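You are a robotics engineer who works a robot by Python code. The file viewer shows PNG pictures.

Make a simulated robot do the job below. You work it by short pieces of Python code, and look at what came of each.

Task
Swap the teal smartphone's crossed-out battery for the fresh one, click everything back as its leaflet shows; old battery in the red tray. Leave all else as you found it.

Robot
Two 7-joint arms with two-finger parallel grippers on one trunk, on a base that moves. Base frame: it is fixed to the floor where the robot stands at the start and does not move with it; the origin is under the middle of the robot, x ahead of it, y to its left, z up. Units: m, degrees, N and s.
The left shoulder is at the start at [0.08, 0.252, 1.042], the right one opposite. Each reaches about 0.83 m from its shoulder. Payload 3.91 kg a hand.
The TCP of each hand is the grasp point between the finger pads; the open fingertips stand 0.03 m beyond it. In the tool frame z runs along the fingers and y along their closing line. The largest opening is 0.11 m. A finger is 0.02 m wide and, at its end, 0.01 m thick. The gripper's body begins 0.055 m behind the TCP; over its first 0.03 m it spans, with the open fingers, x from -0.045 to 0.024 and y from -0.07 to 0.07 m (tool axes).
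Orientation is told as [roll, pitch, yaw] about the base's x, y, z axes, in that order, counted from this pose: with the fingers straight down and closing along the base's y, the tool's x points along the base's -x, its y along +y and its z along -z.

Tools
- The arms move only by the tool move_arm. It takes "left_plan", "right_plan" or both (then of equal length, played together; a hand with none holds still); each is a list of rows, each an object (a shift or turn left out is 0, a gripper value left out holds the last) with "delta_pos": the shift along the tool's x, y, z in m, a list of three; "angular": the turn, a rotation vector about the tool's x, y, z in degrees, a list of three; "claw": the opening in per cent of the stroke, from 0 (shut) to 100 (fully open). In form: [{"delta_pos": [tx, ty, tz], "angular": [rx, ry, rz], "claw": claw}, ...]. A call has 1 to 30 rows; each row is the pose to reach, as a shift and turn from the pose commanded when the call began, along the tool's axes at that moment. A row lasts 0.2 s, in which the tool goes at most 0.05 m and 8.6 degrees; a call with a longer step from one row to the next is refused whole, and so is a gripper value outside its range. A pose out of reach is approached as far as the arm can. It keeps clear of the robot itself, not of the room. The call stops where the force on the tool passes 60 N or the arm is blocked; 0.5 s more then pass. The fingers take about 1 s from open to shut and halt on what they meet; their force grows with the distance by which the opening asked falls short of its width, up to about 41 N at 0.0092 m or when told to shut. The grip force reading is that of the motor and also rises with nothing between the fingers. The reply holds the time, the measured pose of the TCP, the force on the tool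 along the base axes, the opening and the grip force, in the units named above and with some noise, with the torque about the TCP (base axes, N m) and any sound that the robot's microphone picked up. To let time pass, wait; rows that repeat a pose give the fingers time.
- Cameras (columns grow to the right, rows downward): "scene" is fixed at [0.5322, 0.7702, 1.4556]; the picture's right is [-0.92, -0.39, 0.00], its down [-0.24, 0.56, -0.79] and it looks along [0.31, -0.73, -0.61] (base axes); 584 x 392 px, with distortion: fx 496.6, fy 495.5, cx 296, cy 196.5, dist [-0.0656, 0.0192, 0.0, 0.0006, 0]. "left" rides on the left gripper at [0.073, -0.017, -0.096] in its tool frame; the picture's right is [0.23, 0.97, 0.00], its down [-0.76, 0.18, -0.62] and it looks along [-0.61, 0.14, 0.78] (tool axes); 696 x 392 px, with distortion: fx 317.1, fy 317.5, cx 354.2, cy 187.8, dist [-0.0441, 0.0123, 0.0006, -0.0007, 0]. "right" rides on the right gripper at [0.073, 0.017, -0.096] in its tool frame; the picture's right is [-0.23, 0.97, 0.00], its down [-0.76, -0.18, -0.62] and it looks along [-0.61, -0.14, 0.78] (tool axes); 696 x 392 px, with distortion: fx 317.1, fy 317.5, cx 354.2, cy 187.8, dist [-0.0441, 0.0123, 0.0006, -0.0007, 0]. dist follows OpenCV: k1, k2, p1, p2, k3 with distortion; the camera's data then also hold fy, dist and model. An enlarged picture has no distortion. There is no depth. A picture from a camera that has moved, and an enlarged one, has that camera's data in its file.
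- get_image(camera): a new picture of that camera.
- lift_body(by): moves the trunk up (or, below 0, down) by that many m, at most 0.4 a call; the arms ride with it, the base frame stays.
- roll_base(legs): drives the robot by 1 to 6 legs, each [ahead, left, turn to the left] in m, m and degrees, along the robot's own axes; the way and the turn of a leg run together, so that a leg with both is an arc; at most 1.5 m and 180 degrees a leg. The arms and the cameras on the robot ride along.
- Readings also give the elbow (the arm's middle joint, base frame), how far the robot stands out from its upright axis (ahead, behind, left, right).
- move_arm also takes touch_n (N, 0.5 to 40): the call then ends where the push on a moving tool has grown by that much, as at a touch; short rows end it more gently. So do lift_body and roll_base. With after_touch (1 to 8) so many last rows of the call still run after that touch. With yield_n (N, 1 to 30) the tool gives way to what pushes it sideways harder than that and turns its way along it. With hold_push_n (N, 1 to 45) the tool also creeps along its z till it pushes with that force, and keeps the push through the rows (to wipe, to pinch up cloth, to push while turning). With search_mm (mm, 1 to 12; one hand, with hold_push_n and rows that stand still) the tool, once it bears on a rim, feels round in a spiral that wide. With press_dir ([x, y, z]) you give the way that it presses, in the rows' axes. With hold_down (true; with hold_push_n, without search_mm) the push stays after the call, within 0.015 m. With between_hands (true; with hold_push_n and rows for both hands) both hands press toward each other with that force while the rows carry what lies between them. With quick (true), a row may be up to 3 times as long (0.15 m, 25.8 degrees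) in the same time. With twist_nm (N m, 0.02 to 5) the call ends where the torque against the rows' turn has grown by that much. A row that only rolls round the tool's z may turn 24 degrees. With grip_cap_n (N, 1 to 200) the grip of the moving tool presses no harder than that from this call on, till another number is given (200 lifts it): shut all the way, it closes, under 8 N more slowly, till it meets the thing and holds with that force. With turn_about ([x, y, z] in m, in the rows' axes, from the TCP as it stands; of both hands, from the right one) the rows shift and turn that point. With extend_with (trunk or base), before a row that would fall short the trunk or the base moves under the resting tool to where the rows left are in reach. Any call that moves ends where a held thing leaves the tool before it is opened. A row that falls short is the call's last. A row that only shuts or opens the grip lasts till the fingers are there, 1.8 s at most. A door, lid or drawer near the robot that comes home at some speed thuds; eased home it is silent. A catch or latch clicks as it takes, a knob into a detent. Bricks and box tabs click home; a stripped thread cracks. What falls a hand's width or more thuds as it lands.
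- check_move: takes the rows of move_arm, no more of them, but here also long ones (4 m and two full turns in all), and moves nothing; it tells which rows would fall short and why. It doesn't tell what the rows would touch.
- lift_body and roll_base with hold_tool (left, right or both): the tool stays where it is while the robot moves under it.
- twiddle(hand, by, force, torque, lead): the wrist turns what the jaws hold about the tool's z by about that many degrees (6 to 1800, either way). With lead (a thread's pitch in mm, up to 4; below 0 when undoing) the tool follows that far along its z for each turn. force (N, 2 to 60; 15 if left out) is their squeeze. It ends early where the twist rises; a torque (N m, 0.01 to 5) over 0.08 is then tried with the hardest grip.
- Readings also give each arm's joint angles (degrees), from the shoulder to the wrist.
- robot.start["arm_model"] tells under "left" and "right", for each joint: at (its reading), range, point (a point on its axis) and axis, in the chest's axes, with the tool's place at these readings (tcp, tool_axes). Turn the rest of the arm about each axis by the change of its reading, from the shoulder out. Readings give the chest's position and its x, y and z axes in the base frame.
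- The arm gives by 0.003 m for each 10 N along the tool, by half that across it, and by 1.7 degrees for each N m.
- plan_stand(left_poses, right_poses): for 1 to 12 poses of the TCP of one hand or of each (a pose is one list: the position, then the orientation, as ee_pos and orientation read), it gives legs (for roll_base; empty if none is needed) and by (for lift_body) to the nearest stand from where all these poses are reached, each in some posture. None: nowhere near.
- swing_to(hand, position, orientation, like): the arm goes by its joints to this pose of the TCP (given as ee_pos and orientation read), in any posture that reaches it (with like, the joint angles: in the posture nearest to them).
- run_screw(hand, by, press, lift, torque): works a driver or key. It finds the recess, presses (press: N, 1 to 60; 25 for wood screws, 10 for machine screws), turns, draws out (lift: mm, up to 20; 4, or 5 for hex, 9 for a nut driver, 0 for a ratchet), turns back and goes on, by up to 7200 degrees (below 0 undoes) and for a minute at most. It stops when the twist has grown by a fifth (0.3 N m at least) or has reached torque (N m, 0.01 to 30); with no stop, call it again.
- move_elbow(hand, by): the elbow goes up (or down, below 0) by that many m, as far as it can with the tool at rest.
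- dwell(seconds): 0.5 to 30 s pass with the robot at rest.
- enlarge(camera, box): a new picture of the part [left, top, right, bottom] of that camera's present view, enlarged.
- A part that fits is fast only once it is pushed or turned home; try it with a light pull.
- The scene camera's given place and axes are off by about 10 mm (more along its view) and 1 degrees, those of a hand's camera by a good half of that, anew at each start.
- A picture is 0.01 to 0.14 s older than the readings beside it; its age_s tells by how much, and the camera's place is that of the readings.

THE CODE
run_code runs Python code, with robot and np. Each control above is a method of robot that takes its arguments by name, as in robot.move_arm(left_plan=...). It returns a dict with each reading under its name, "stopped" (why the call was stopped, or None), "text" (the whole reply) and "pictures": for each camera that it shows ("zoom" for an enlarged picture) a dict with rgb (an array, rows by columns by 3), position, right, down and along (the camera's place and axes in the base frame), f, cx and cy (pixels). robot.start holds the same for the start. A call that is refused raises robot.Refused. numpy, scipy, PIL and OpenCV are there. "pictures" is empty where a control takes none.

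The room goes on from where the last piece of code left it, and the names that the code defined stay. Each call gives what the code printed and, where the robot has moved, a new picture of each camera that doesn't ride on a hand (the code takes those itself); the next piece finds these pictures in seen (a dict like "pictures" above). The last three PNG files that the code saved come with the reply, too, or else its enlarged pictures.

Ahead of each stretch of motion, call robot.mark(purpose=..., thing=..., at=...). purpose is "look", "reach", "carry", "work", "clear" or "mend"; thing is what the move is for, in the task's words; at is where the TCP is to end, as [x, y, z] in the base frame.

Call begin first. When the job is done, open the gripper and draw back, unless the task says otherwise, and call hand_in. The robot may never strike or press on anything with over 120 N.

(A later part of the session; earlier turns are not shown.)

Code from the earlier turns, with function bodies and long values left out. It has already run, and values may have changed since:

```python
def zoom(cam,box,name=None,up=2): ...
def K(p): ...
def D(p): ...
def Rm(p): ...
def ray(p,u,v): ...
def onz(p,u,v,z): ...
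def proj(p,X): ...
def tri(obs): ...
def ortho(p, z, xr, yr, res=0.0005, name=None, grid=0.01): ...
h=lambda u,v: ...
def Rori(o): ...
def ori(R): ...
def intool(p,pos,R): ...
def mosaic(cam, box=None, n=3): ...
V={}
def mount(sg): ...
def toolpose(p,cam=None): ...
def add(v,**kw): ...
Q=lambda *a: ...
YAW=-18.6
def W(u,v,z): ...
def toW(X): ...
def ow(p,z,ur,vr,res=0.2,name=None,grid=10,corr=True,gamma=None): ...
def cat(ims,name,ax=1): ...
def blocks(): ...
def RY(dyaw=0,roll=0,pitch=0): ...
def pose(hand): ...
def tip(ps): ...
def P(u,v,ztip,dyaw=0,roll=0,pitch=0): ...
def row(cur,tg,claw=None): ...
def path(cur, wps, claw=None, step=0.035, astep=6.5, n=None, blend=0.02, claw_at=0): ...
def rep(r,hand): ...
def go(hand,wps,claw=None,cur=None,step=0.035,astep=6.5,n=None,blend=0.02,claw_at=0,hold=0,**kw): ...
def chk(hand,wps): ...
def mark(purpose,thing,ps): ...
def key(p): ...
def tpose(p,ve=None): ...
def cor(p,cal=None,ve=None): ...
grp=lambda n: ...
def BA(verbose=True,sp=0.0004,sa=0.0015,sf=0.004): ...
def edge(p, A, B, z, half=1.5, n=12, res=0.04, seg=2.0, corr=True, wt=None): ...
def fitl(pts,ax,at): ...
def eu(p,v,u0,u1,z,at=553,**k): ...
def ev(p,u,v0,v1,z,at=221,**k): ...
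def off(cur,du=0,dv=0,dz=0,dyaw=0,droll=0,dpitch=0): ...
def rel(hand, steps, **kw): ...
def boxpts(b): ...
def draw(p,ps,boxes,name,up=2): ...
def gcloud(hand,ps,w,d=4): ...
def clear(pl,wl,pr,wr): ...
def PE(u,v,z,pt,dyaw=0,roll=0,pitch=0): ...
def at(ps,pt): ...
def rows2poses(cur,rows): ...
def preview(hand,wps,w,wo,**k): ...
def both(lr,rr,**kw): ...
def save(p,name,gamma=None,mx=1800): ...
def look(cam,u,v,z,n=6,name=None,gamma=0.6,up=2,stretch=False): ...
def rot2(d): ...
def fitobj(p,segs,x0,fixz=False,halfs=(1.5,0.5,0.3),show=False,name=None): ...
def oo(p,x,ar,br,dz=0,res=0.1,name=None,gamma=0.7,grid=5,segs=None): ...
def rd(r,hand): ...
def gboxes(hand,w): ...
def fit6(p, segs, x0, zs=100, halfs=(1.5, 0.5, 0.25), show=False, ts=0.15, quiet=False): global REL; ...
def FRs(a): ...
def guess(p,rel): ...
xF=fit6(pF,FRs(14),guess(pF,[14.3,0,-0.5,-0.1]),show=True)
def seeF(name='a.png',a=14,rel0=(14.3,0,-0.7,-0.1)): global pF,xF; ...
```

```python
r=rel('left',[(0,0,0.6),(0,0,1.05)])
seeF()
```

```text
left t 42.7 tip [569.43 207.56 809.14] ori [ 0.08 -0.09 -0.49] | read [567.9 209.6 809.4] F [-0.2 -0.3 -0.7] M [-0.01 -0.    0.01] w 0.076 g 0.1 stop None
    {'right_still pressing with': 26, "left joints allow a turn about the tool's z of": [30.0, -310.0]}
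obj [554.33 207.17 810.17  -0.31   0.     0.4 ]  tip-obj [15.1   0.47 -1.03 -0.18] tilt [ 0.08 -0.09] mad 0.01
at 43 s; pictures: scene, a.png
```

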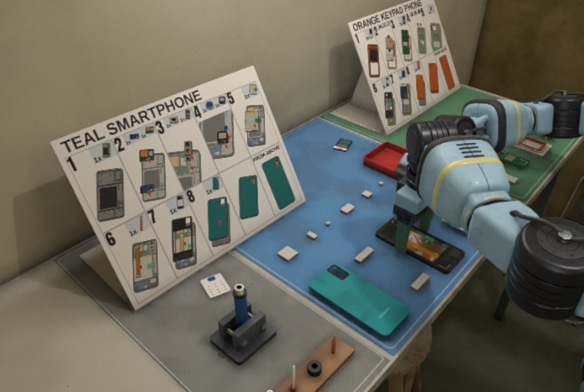

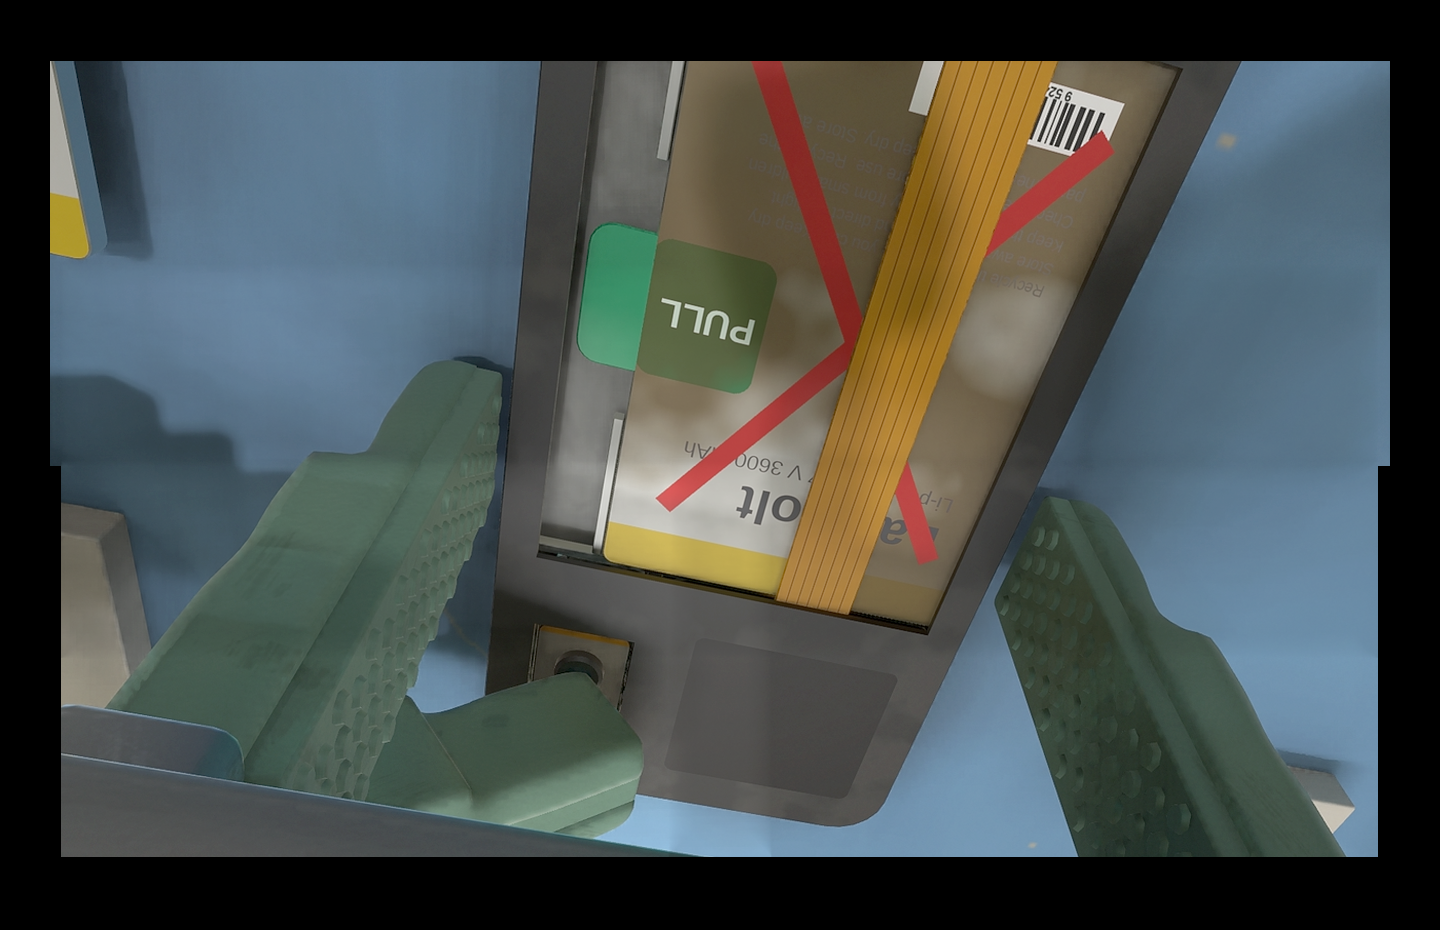

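```python
def grip(hand,w,**kw):
    r=robot.move_arm(**{hand+'_plan':[{'claw':w/1.1}]},**kw); rep(r,hand); return r
r=grip('left',64,grip_cap_n=13)
seeF(); look('right',567,243,810,8,'b.png')
```

```text
left t 43.5 tip [569.83 206.94 809.68] ori [ 0.09 -0.28 -0.56] | read [568.1 209.3 809.6] F [ 0.7  0.3 -0.5] M [ 0.   -0.03 -0.01] w 0.0737 g 11.2 stop None
    {'left_mean force': [-0.22, -0.7, 0.0], 'right_mean force': [-0.13, -0.12, 24.78], 'right_still pressing with': 26, "left joints allow a turn about the tool's z of": [30.0, -310.0]}
obj [554.44 206.99 810.49  -0.41   0.02   0.39]  tip-obj [15.39  0.06 -0.82 -0.15] tilt [ 0.09 -0.28] mad 0.009
at 44 s; pictures: scene, a.png, b.png
```

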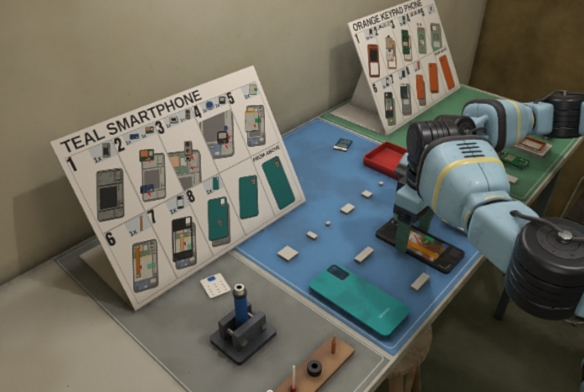

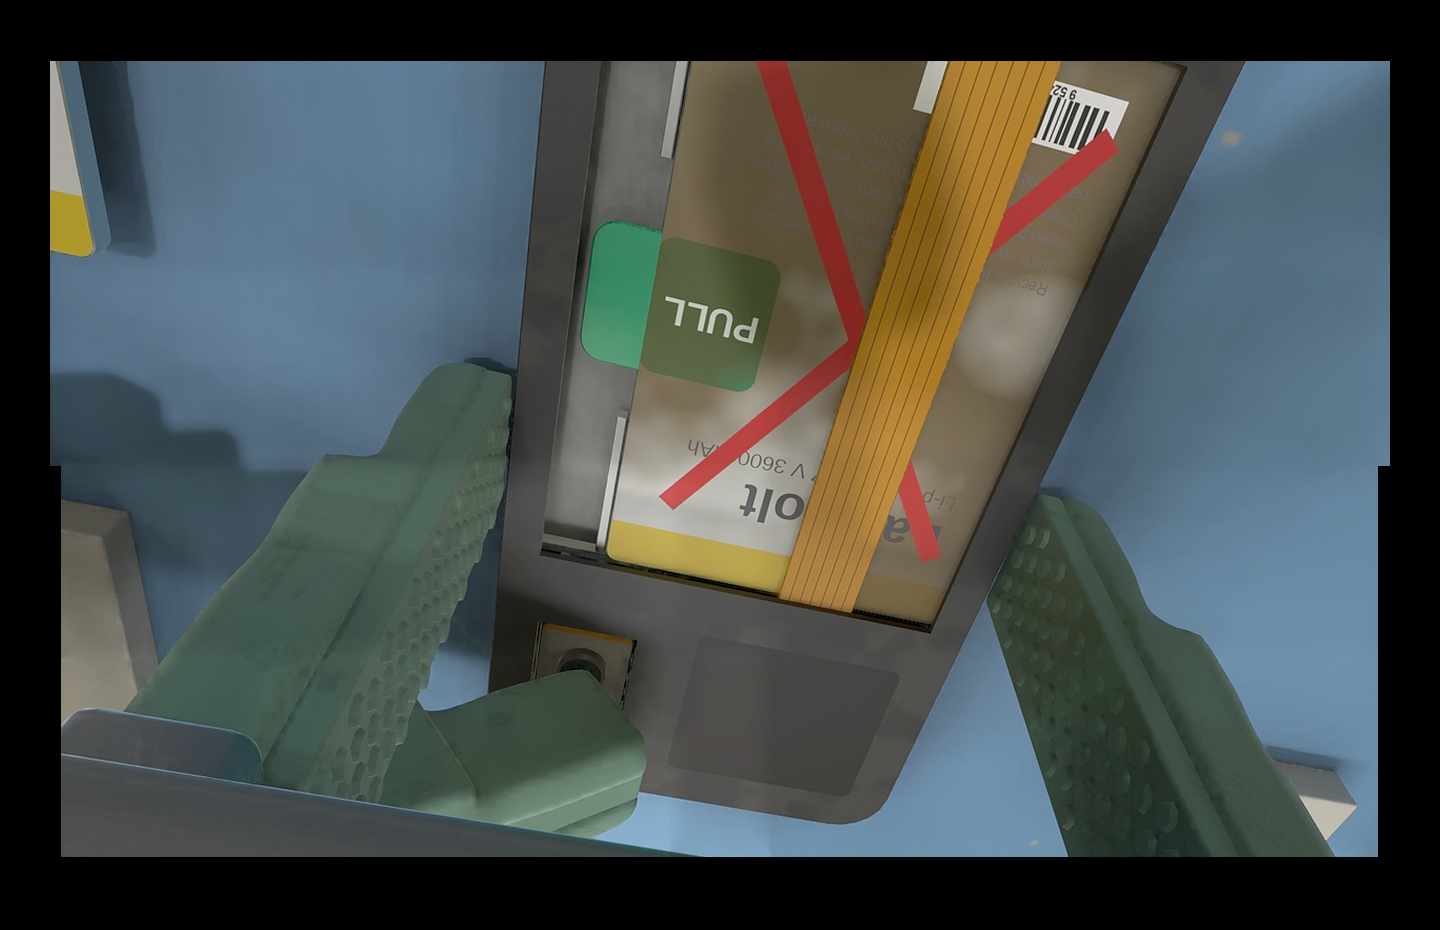

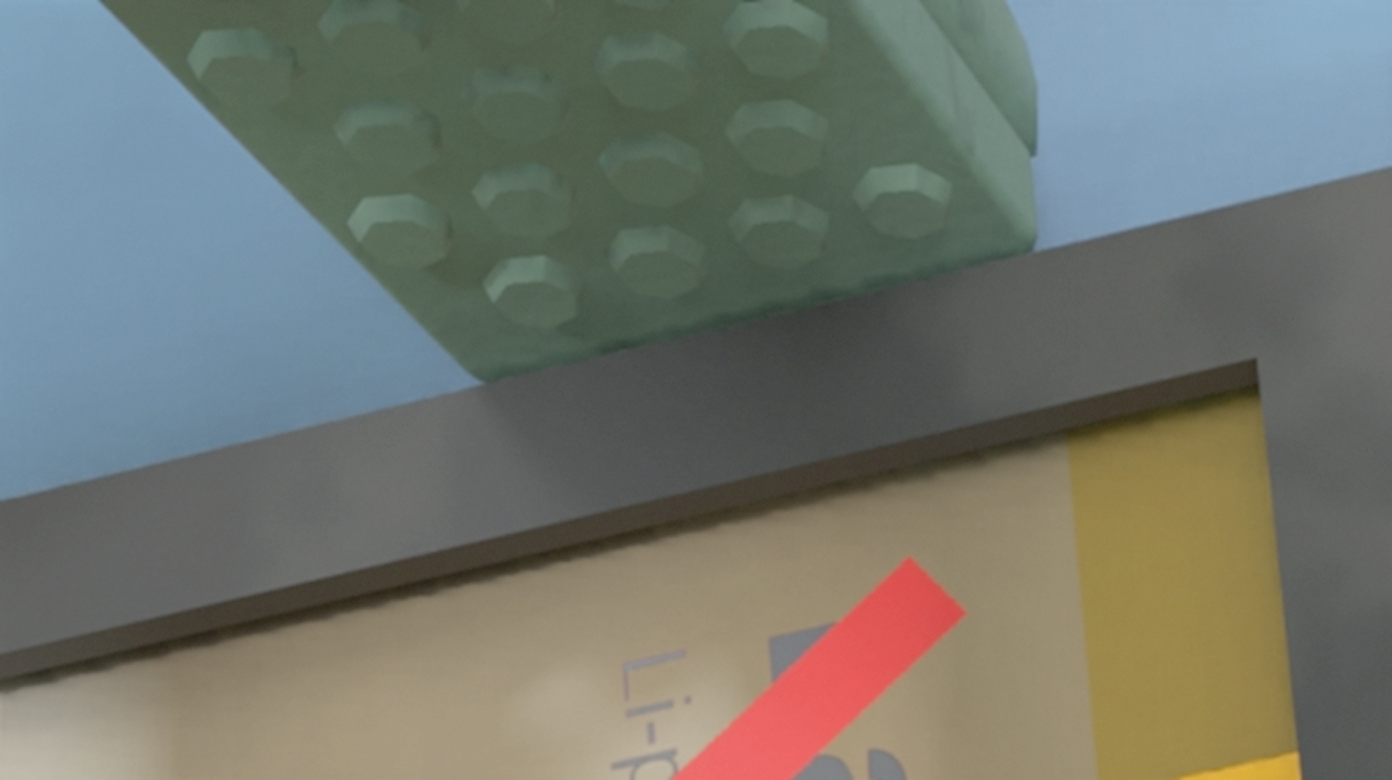

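```python
r=rel('left',[(0,0,0.8),(0,0,1.6)]); rep(r,'right')
seeF(rel0=(15.3,0,-0.7,-0.1)); look('right',567,243,810,8,'b.png')
```

```text
left t 44.8 tip [569.16 208.69 810.38] ori [ 0.13 -0.03 -0.56] | read [568.  209.5 811.4] F [ 0.1 -0.5 -0.7] M [ 0.01 -0.03 -0.01] w 0.0639 g 0.0 stop stopped in row 2 (left hand): the held thing left the tool; the commanded pose is now the measured one
    {'right_still pressing with': 26, "left joints allow a turn about the tool's z of": [30.0, -310.0], 'stopped in row 2 (left hand)': 'the held thing left the tool; the commanded pose is now the measured one'}
right t 44.8 tip [613.97 193.04 818.38] ori [  1.34  51.79 -89.4 ] | read [615.3 192.9 817.8] F [ 0.6 -0.4 25.3] M [ 0.43 -0.07  0.  ] w 0.0001 g 32.1 stop stopped in row 2 (left hand): the held thing left the tool; the commanded pose is now the measured one
    {'right_still pressing with': 26, "left joints allow a turn about the tool's z of": [30.0, -310.0], 'stopped in row 2 (left hand)': 'the held thing left the tool; the commanded pose is now the measured one'}
obj [553.44 207.8  809.29  -0.55   0.28   0.34]  tip-obj [15.71  1.04  1.01 -0.01] tilt [ 0.13 -0.03] mad 0.012
at 45 s; pictures: scene, a.png, b.png
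```

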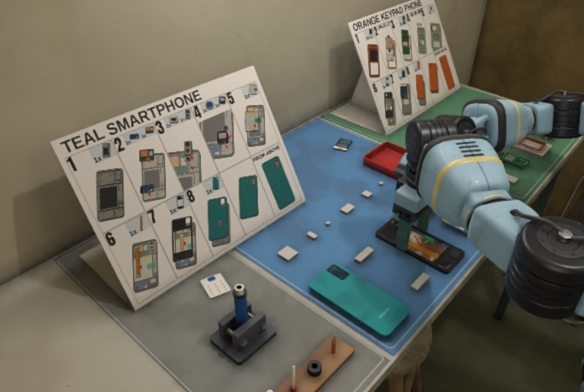

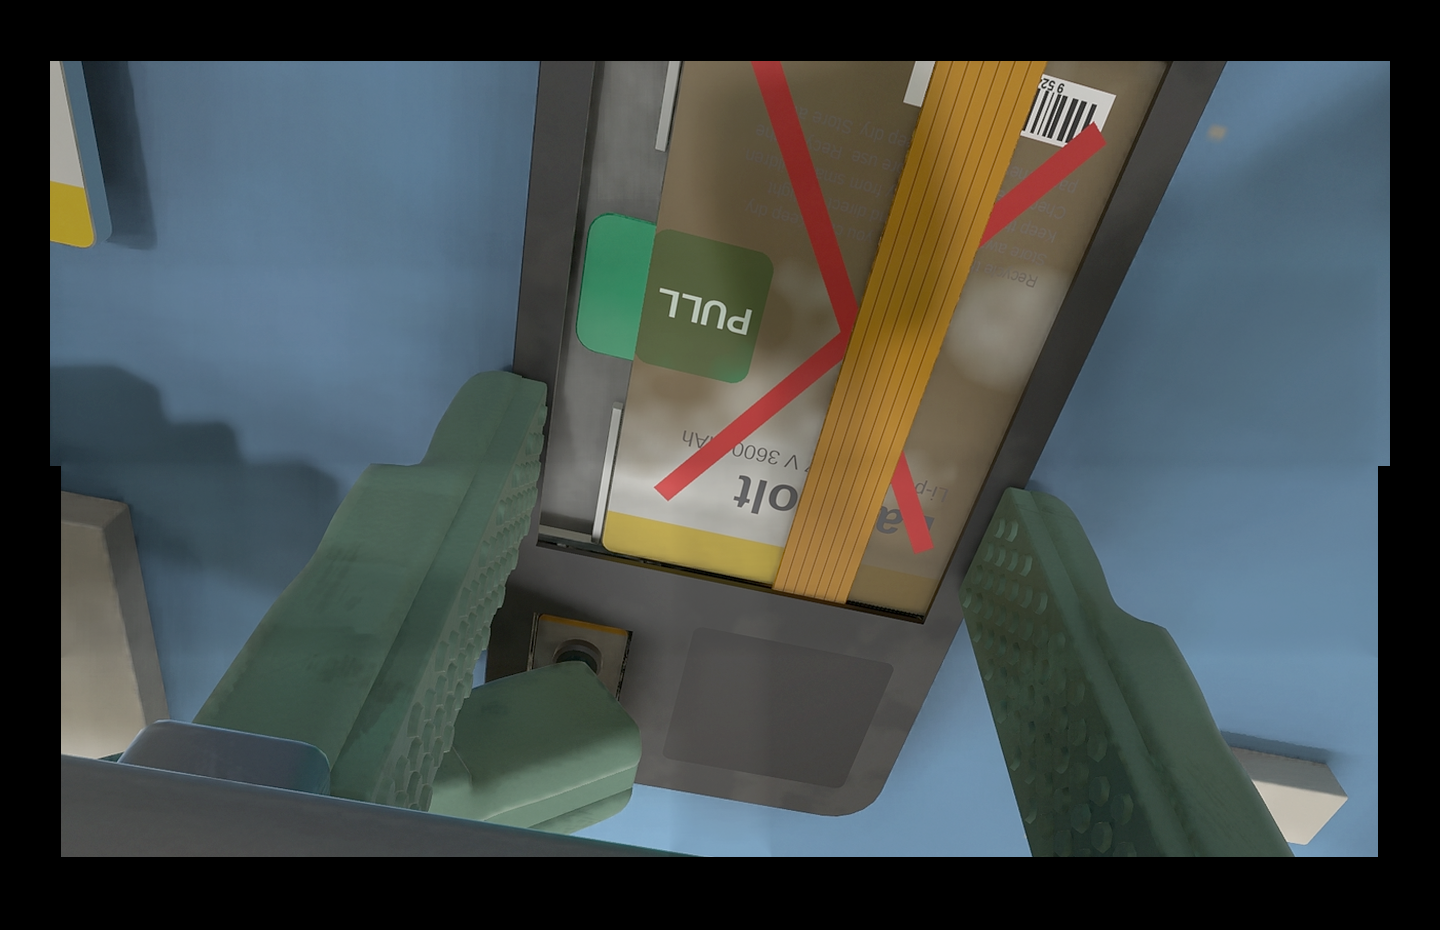

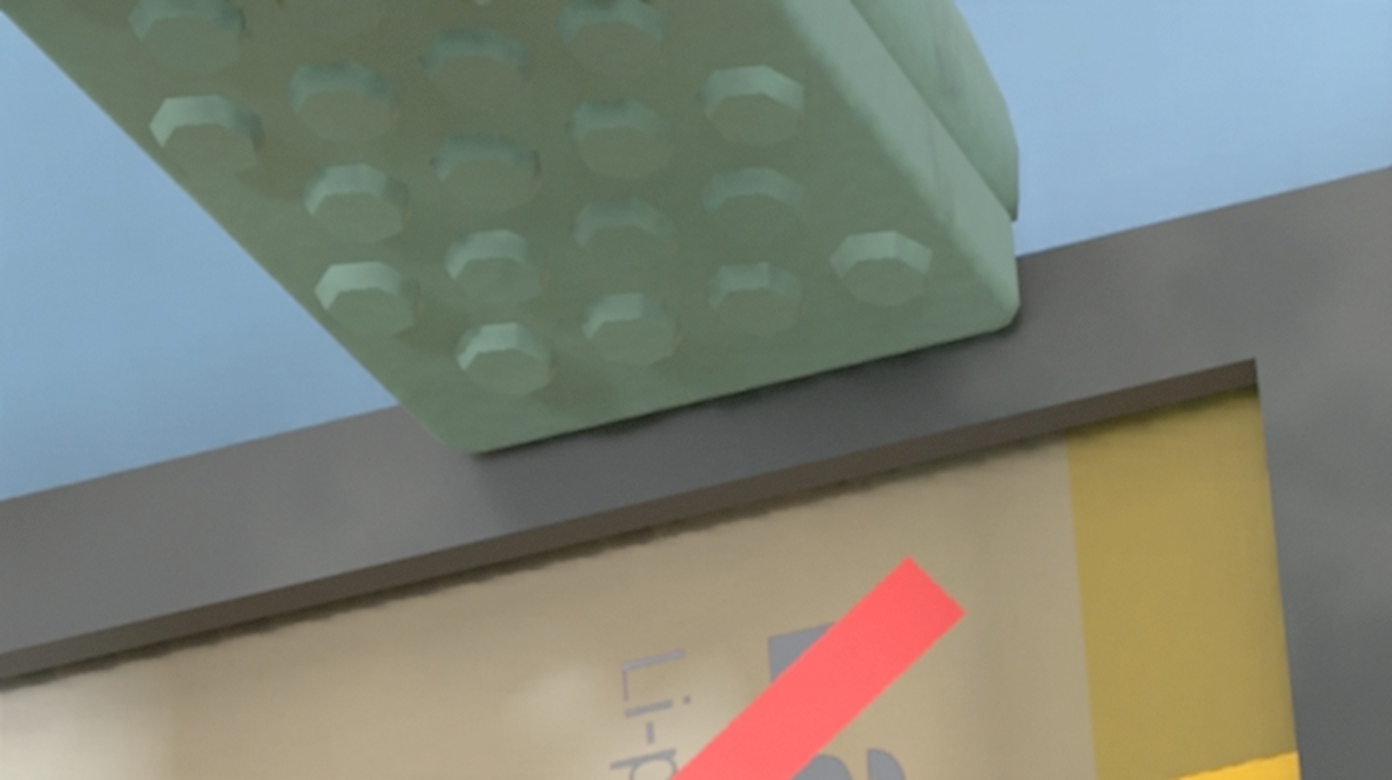

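```python
r=rel('left',[(0,-0.5,-1.5),(0,-0.6,-3),(0,-0.6,-4.2),(0,-0.6,-4.3)])
print(r['left_orientation'],r['left_moment'],r['left_contact_force'])
pF=mosaic('left',[130,0,560,260],3); save(pF,'a.png',0.7); V['lT']=pF
FRt=[(-32,36.8,1,36.8,0),(48,36.8,66,36.8,0),(-36,-36.8,1,-36.8,0),(33.05,-29,33.05,3,0),(33.05,19,33.05,29,0),(-36,-30.8,0,-30.8,0)]
xF=fit6(pF,FRt,guess(pF,(15.7,0.5,0.2,-0.1)),show=True)
qr=look('right',567,241,810,8,'b.png'); qs=look('scene',567,176,810,10,'c.png')
```

```text
left t 45.9 tip [570.12 208.02 809.88] ori [ 0.1  -0.04 -0.62] | read [567.3 209.1 811.6] F [ 2.2 -0.1  5.7] M [ 0.02 -0.02  0.04] w 0.0639 g 0.0 stop None
    {'right_still pressing with': 26, "left joints allow a turn about the tool's z of": [30.0, -310.0]}
[0.1, -0.1, -19.1] [0.01, -0.02, 0.04] [2.1, -0.8, 5.7]
   res [(-0.01, 0.01), (-0.0, 0.01), (-0.0, 0.08), (0.0, 0.01), (-0.01, 0.0), (-0.0, 0.08)]
obj [554.6  207.27 809.2   -0.57  -0.02   0.25]  tip-obj [15.51  0.91  0.69 -0.05] tilt [ 0.1  -0.04] mad 0.005
at 46 s; pictures: scene, a.png, b.png, c.png
```

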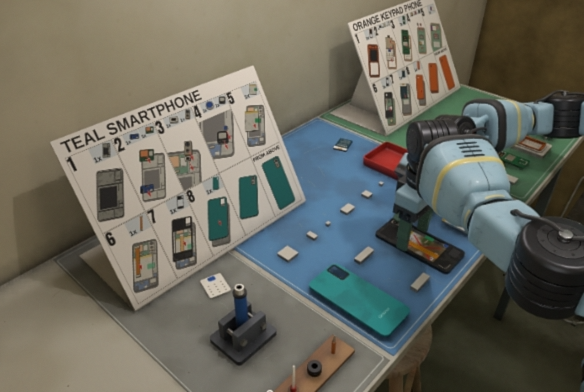

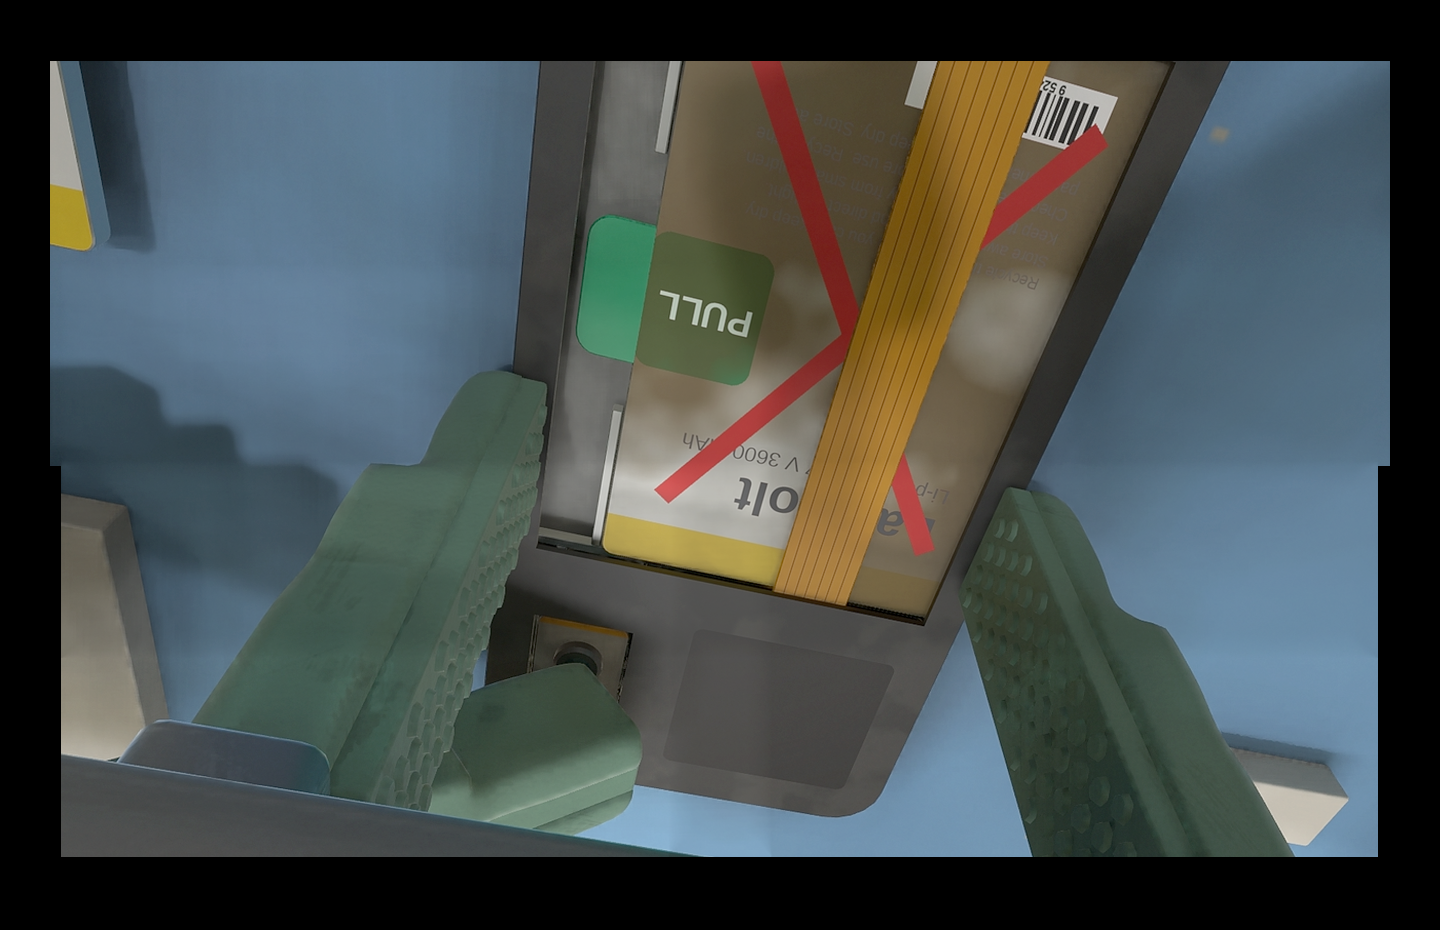

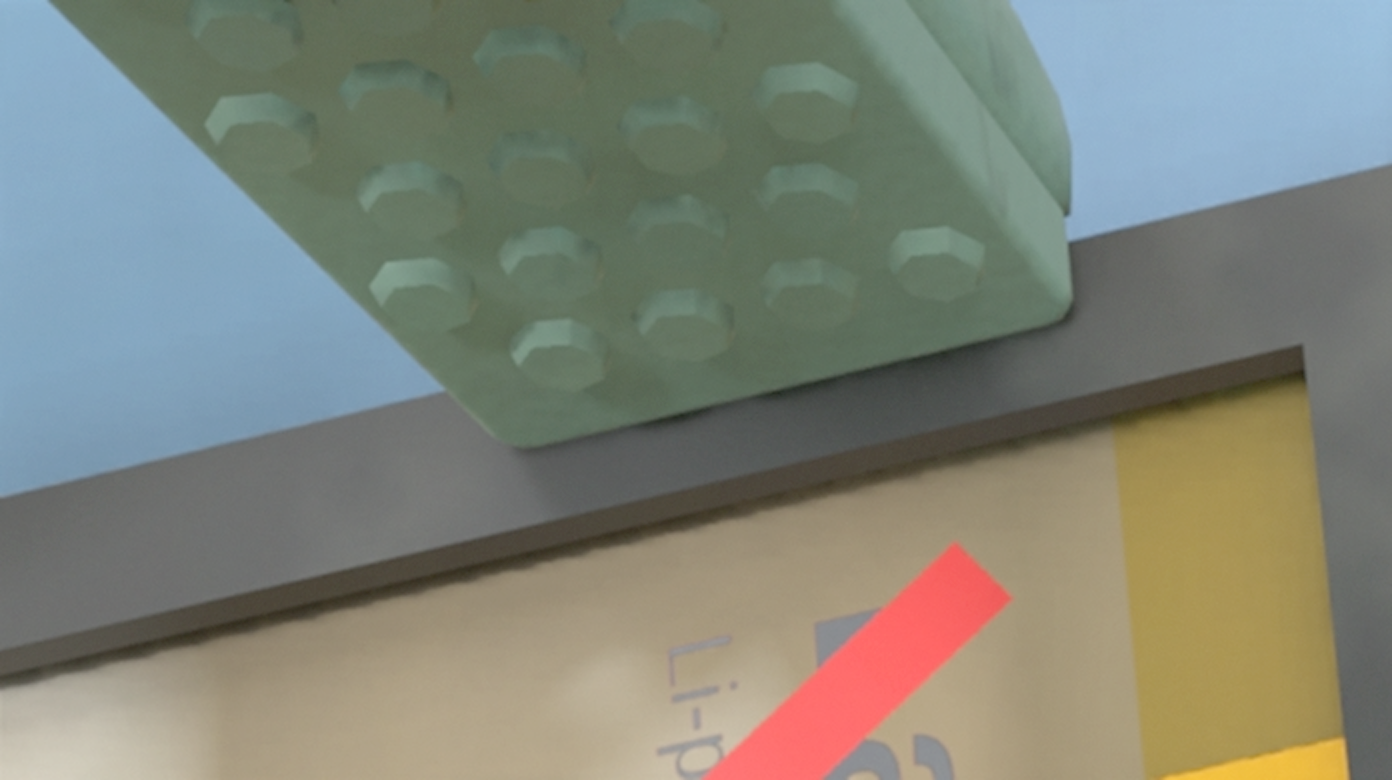

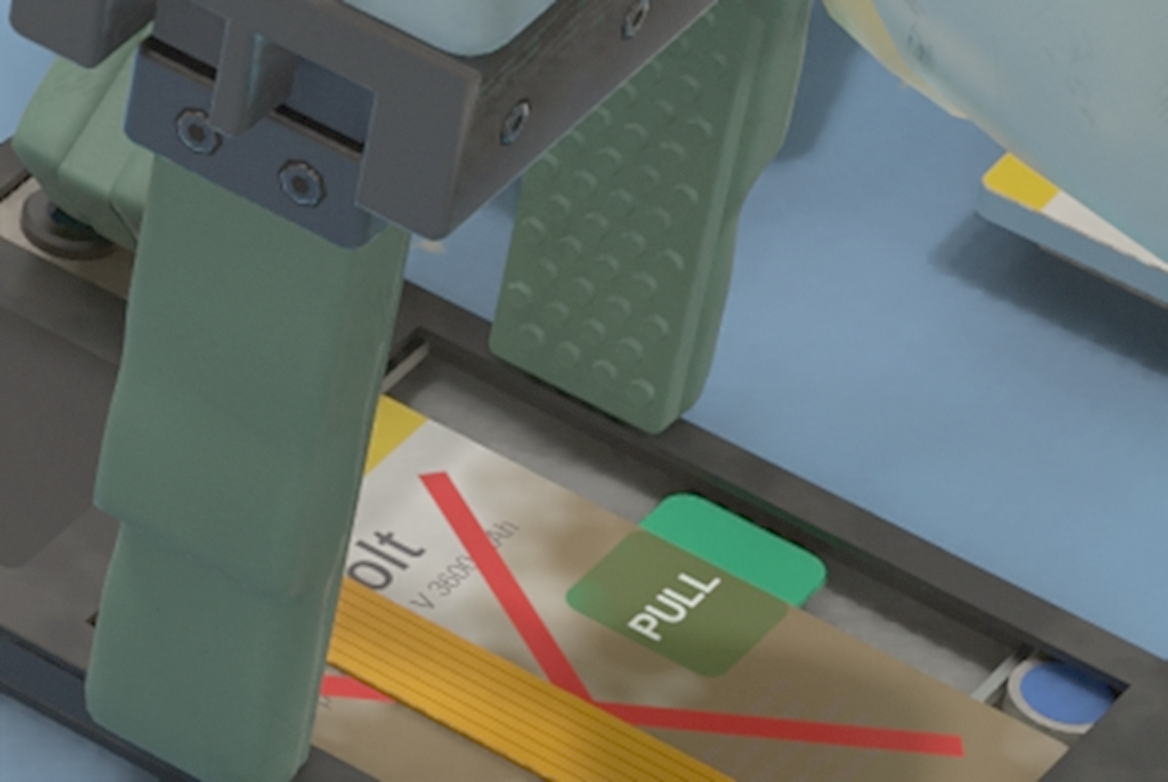

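```python
r=rel('left',[(0.3,0,1.5),(0.3,-0.2,1.7,0,78.5),(0.3,-0.2,1.65)])
seeF(rel0=(15.3,0,-1.5,-0.1))
```

```text
left t 46.8 tip [567.98 207.87 809.58] ori [ 0.1  -0.19 -0.5 ] | read [567.6 208.2 808.7] F [-0.2  0.3  0.2] M [ 0.02 -0.    0.  ] w 0.0785 g 0.1 stop None
    {'right_still pressing with': 26, "left joints allow a turn about the tool's z of": [30.0, -310.0]}
obj [553.29 208.28 811.04  -0.44   0.03   0.25]  tip-obj [14.7  -0.3  -1.47 -0.06] tilt [ 0.1  -0.19] mad 0.003
at 47 s; pictures: scene, a.png
```

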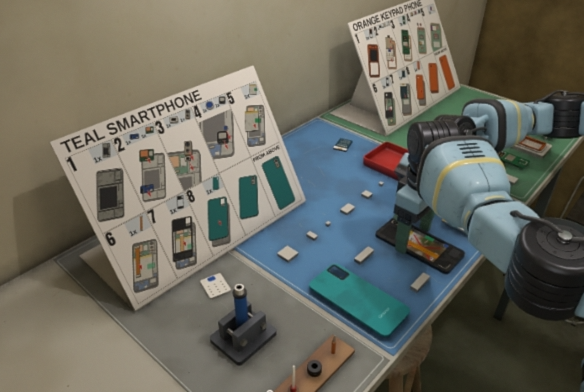

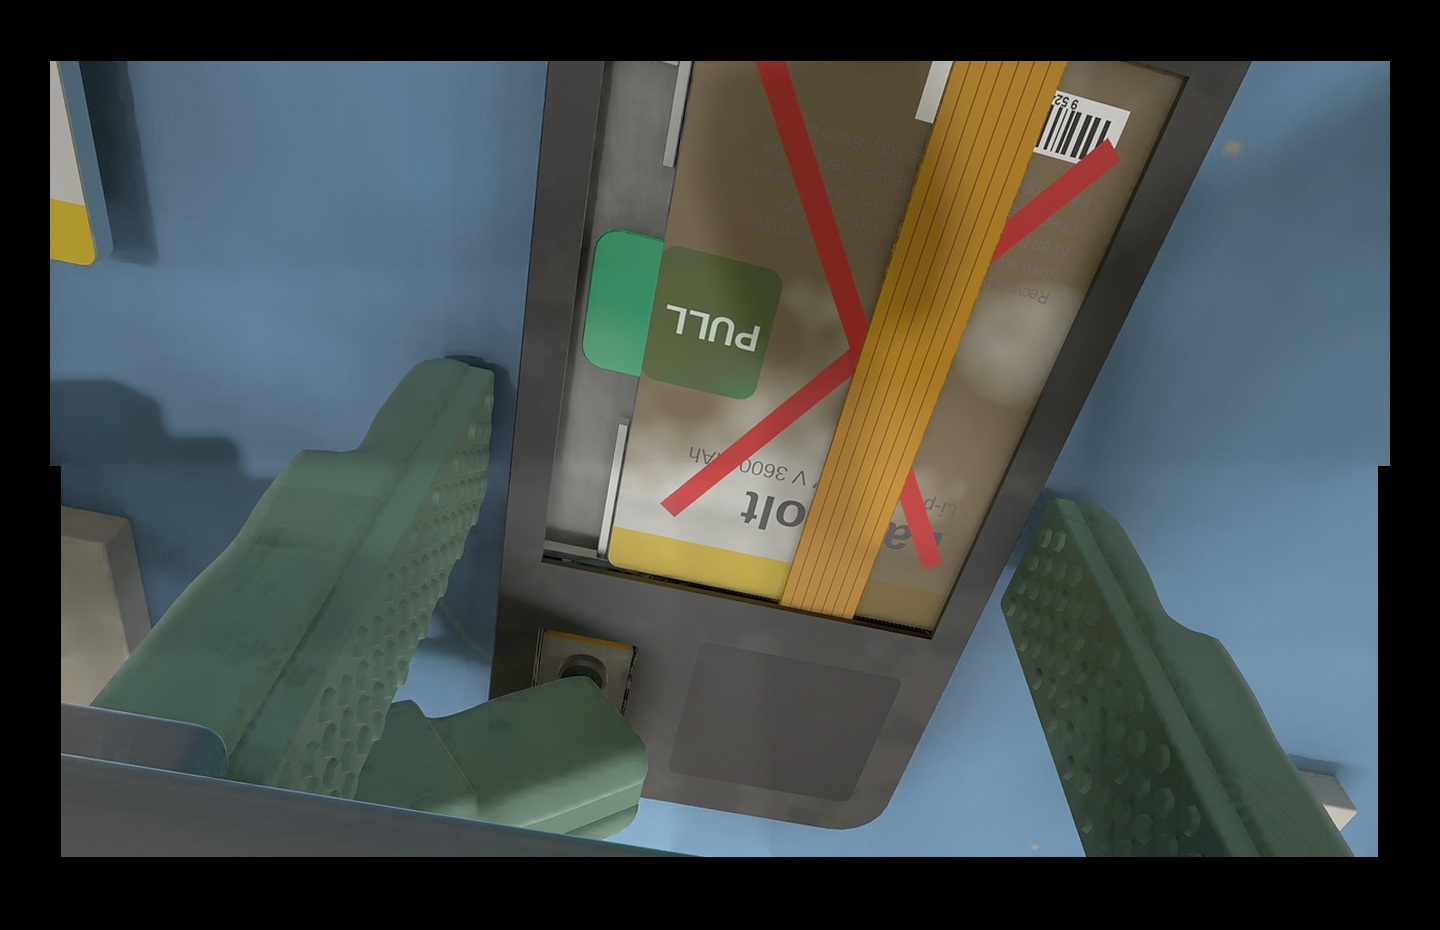

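```python
r=grip('left',64,grip_cap_n=13)
seeF(rel0=(14.7,0,-1.5,-0.1)); look('right',567,243,810,8,'b.png')
```

```text
left t 48.0 tip [569.41 207.25 810.17] ori [-0.02 -0.21 -0.48] | read [569.  207.7 808.8] F [-0.6  1.6  0.9] M [ 0.02 -0.    0.  ] w 0.0735 g 11.7 stop None
    {'left_mean force': [0.2, 0.83, -0.1], 'right_mean force': [-0.18, 0.17, 25.38], 'right_still pressing with': 26, "left joints allow a turn about the tool's z of": [30.0, -310.0]}
obj [553.99 207.3  811.16  -0.38   0.     0.36]  tip-obj [15.42  0.05 -1.   -0.1 ] tilt [-0.02 -0.21] mad 0.005
at 48 s; pictures: scene, a.png, b.png
```

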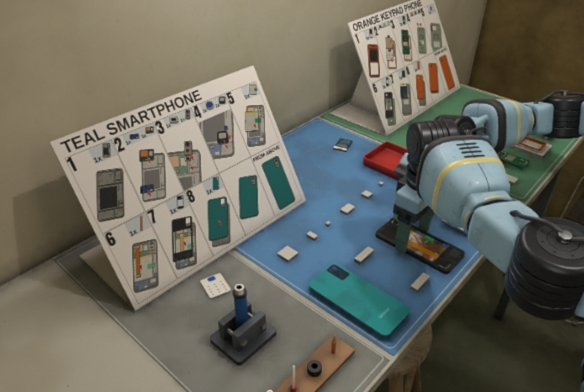

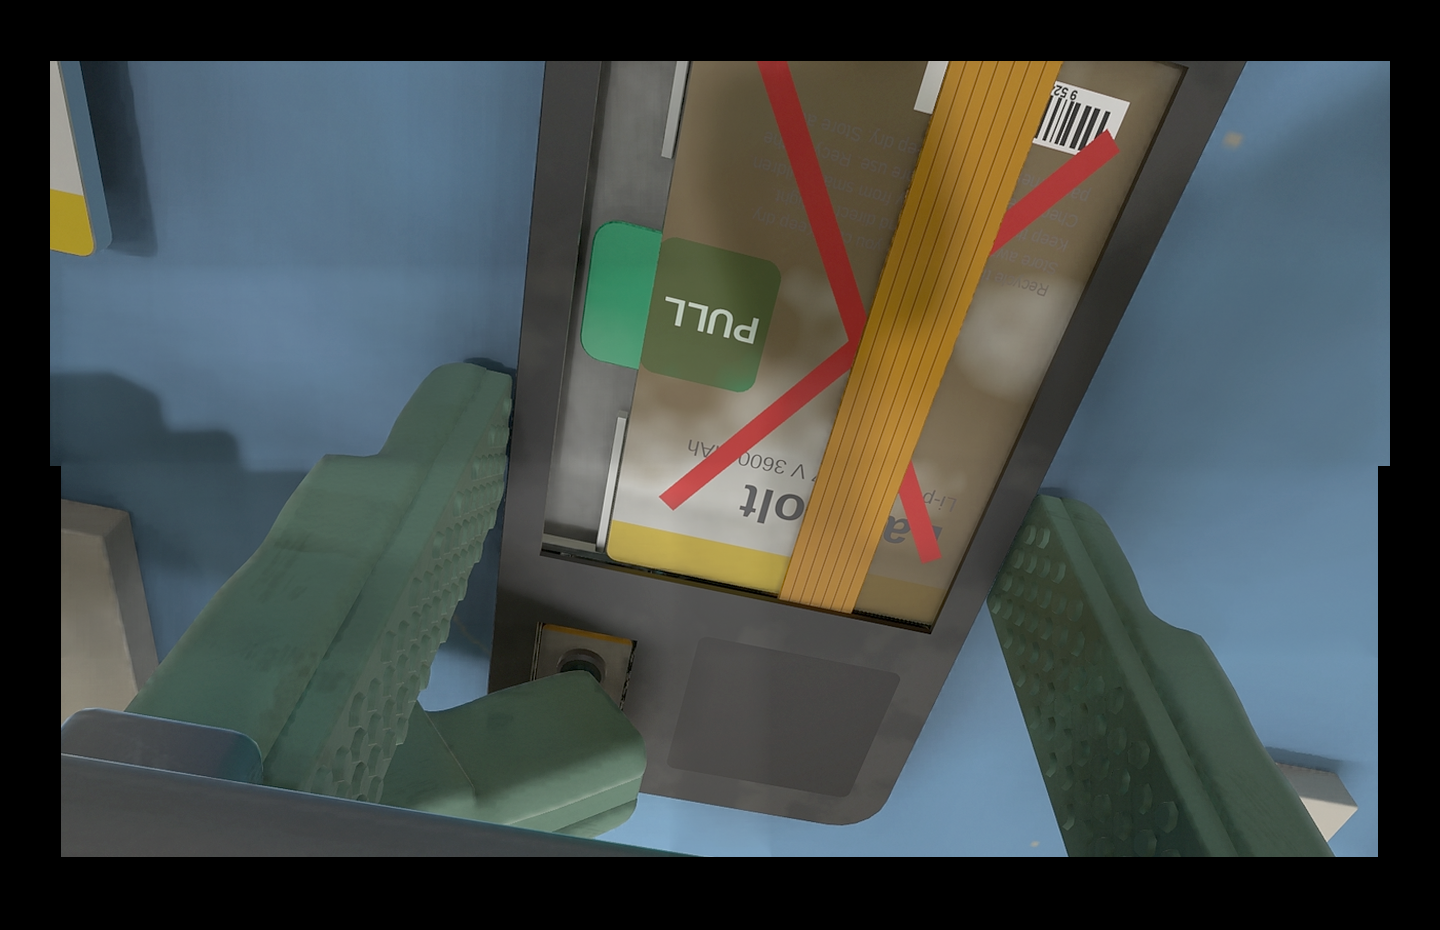

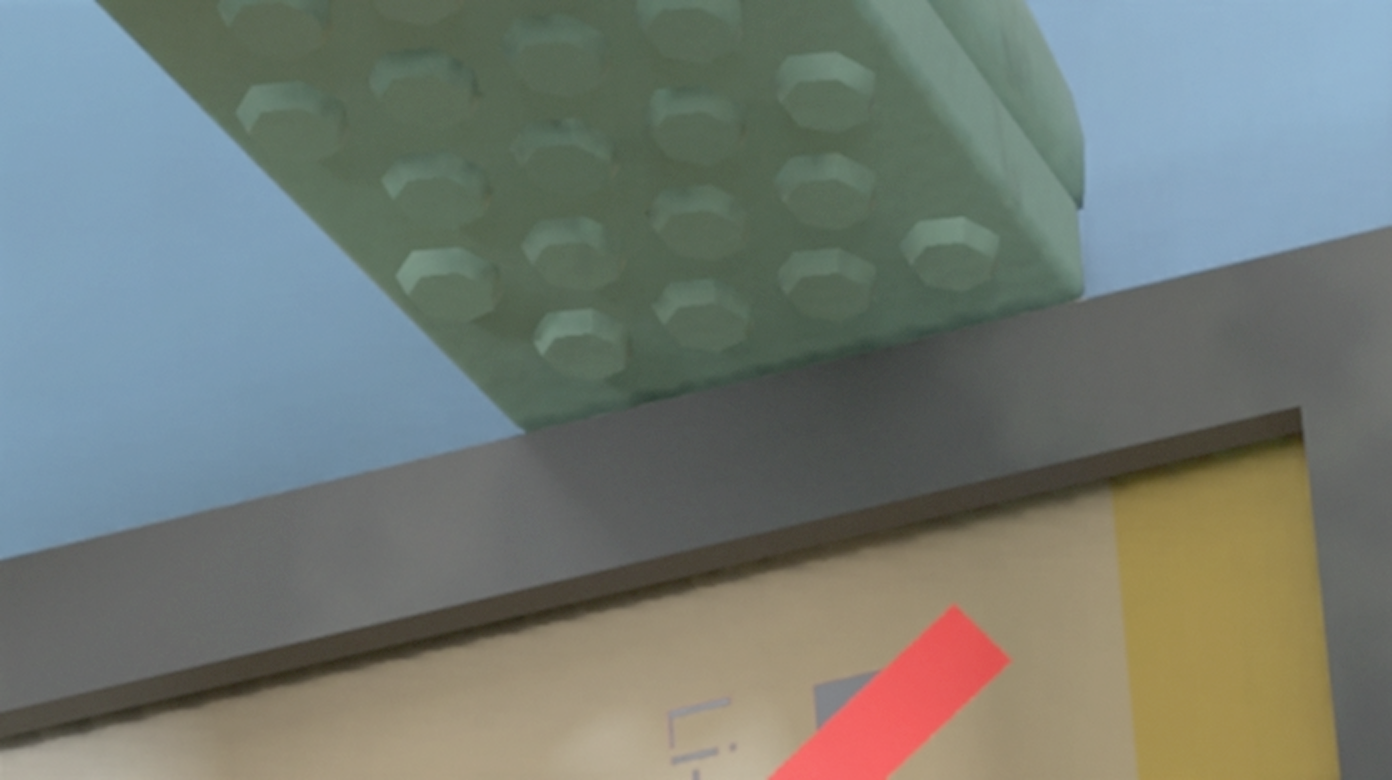

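```python
r=rel('left',[(0,0,-1),(0,0,-2)])
seeF(rel0=(15.4,0,-1.3,-0.1))
```

```text
left t 48.6 tip [569.73 208.02 808.85] ori [ 0.17 -0.32 -0.47] | read [569.3 207.5 808.6] F [2.2 2.9 2.3] M [ 0.08 -0.05 -0.02] w 0.0735 g 11.7 stop None
    {'right_still pressing with': 26, "left joints allow a turn about the tool's z of": [30.0, -310.0]}
obj [554.06 208.09 810.05  -0.45   0.09   0.37]  tip-obj [15.67  0.06 -1.22 -0.02] tilt [ 0.17 -0.32] mad 0.006
at 49 s; pictures: scene, a.png
```

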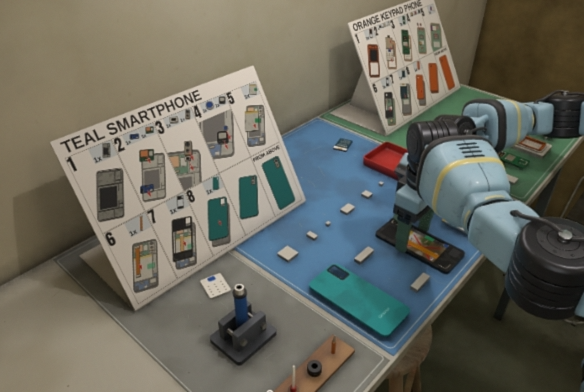

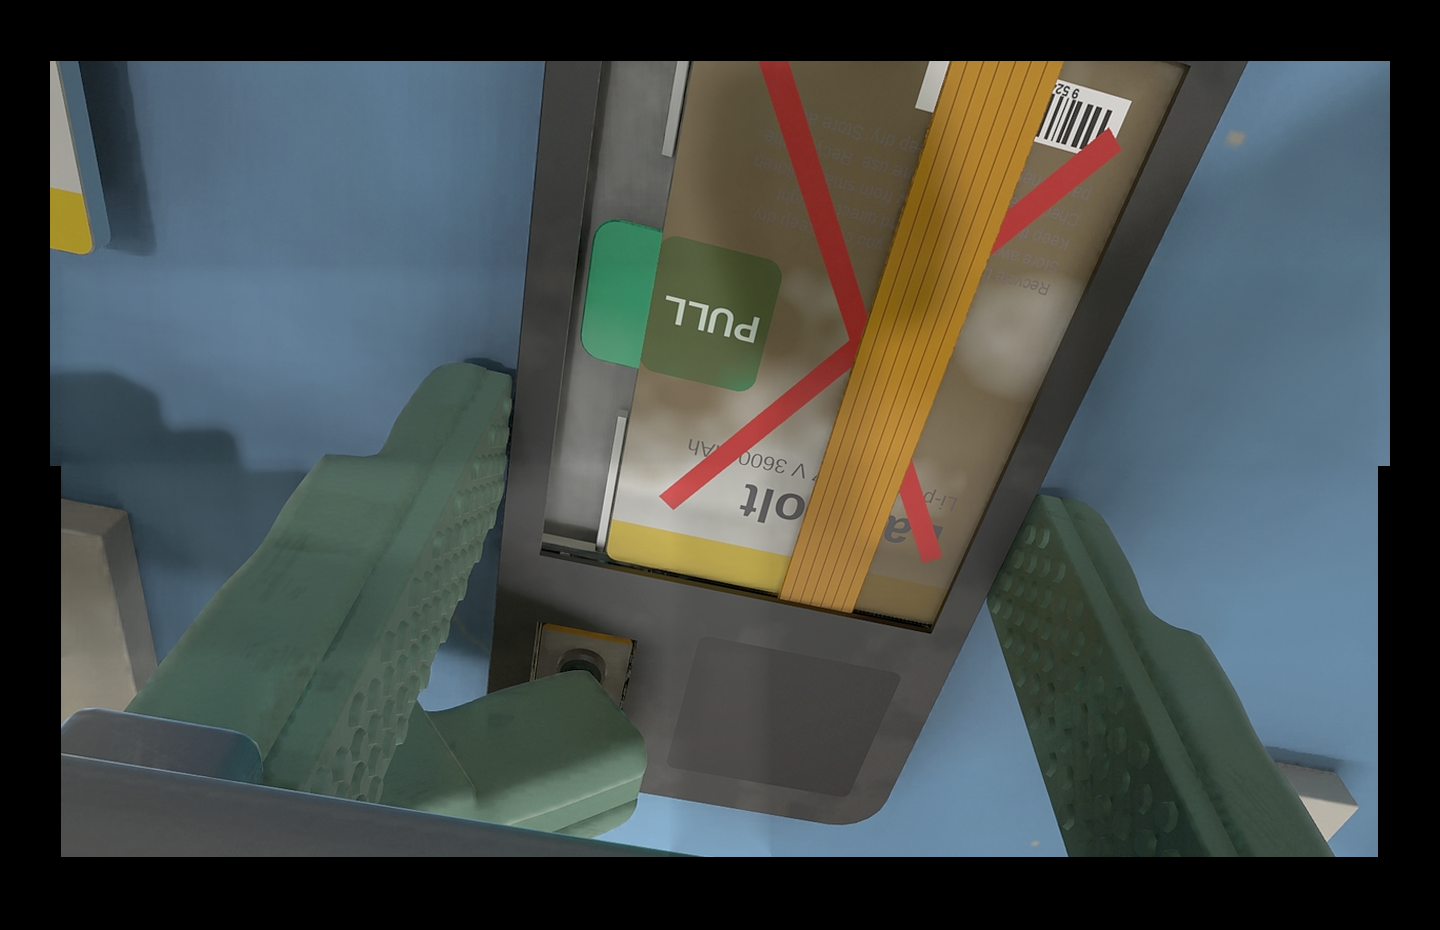

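```python
r=rel('left',[(0.4,0.3,-1),(0.6,0.5,-2)])
seeF(rel0=(15.6,0,-2.2,-0.1))
```

```text
left t 49.4 tip [569.45 207.5  807.93] ori [ 0.08 -0.24 -0.54] | read [568.1 208.  806.6] F [0.1 1.1 5.4] M [0.03 0.05 0.  ] w 0.0735 g 12.0 stop None
    {'right_still pressing with': 26, "left joints allow a turn about the tool's z of": [30.0, -320.0]}
obj [553.49 207.56 810.67  -0.38  -0.03   0.4 ]  tip-obj [15.96  0.05 -2.73 -0.15] tilt [ 0.08 -0.24] mad 0.006
at 49 s; pictures: scene, a.png
```

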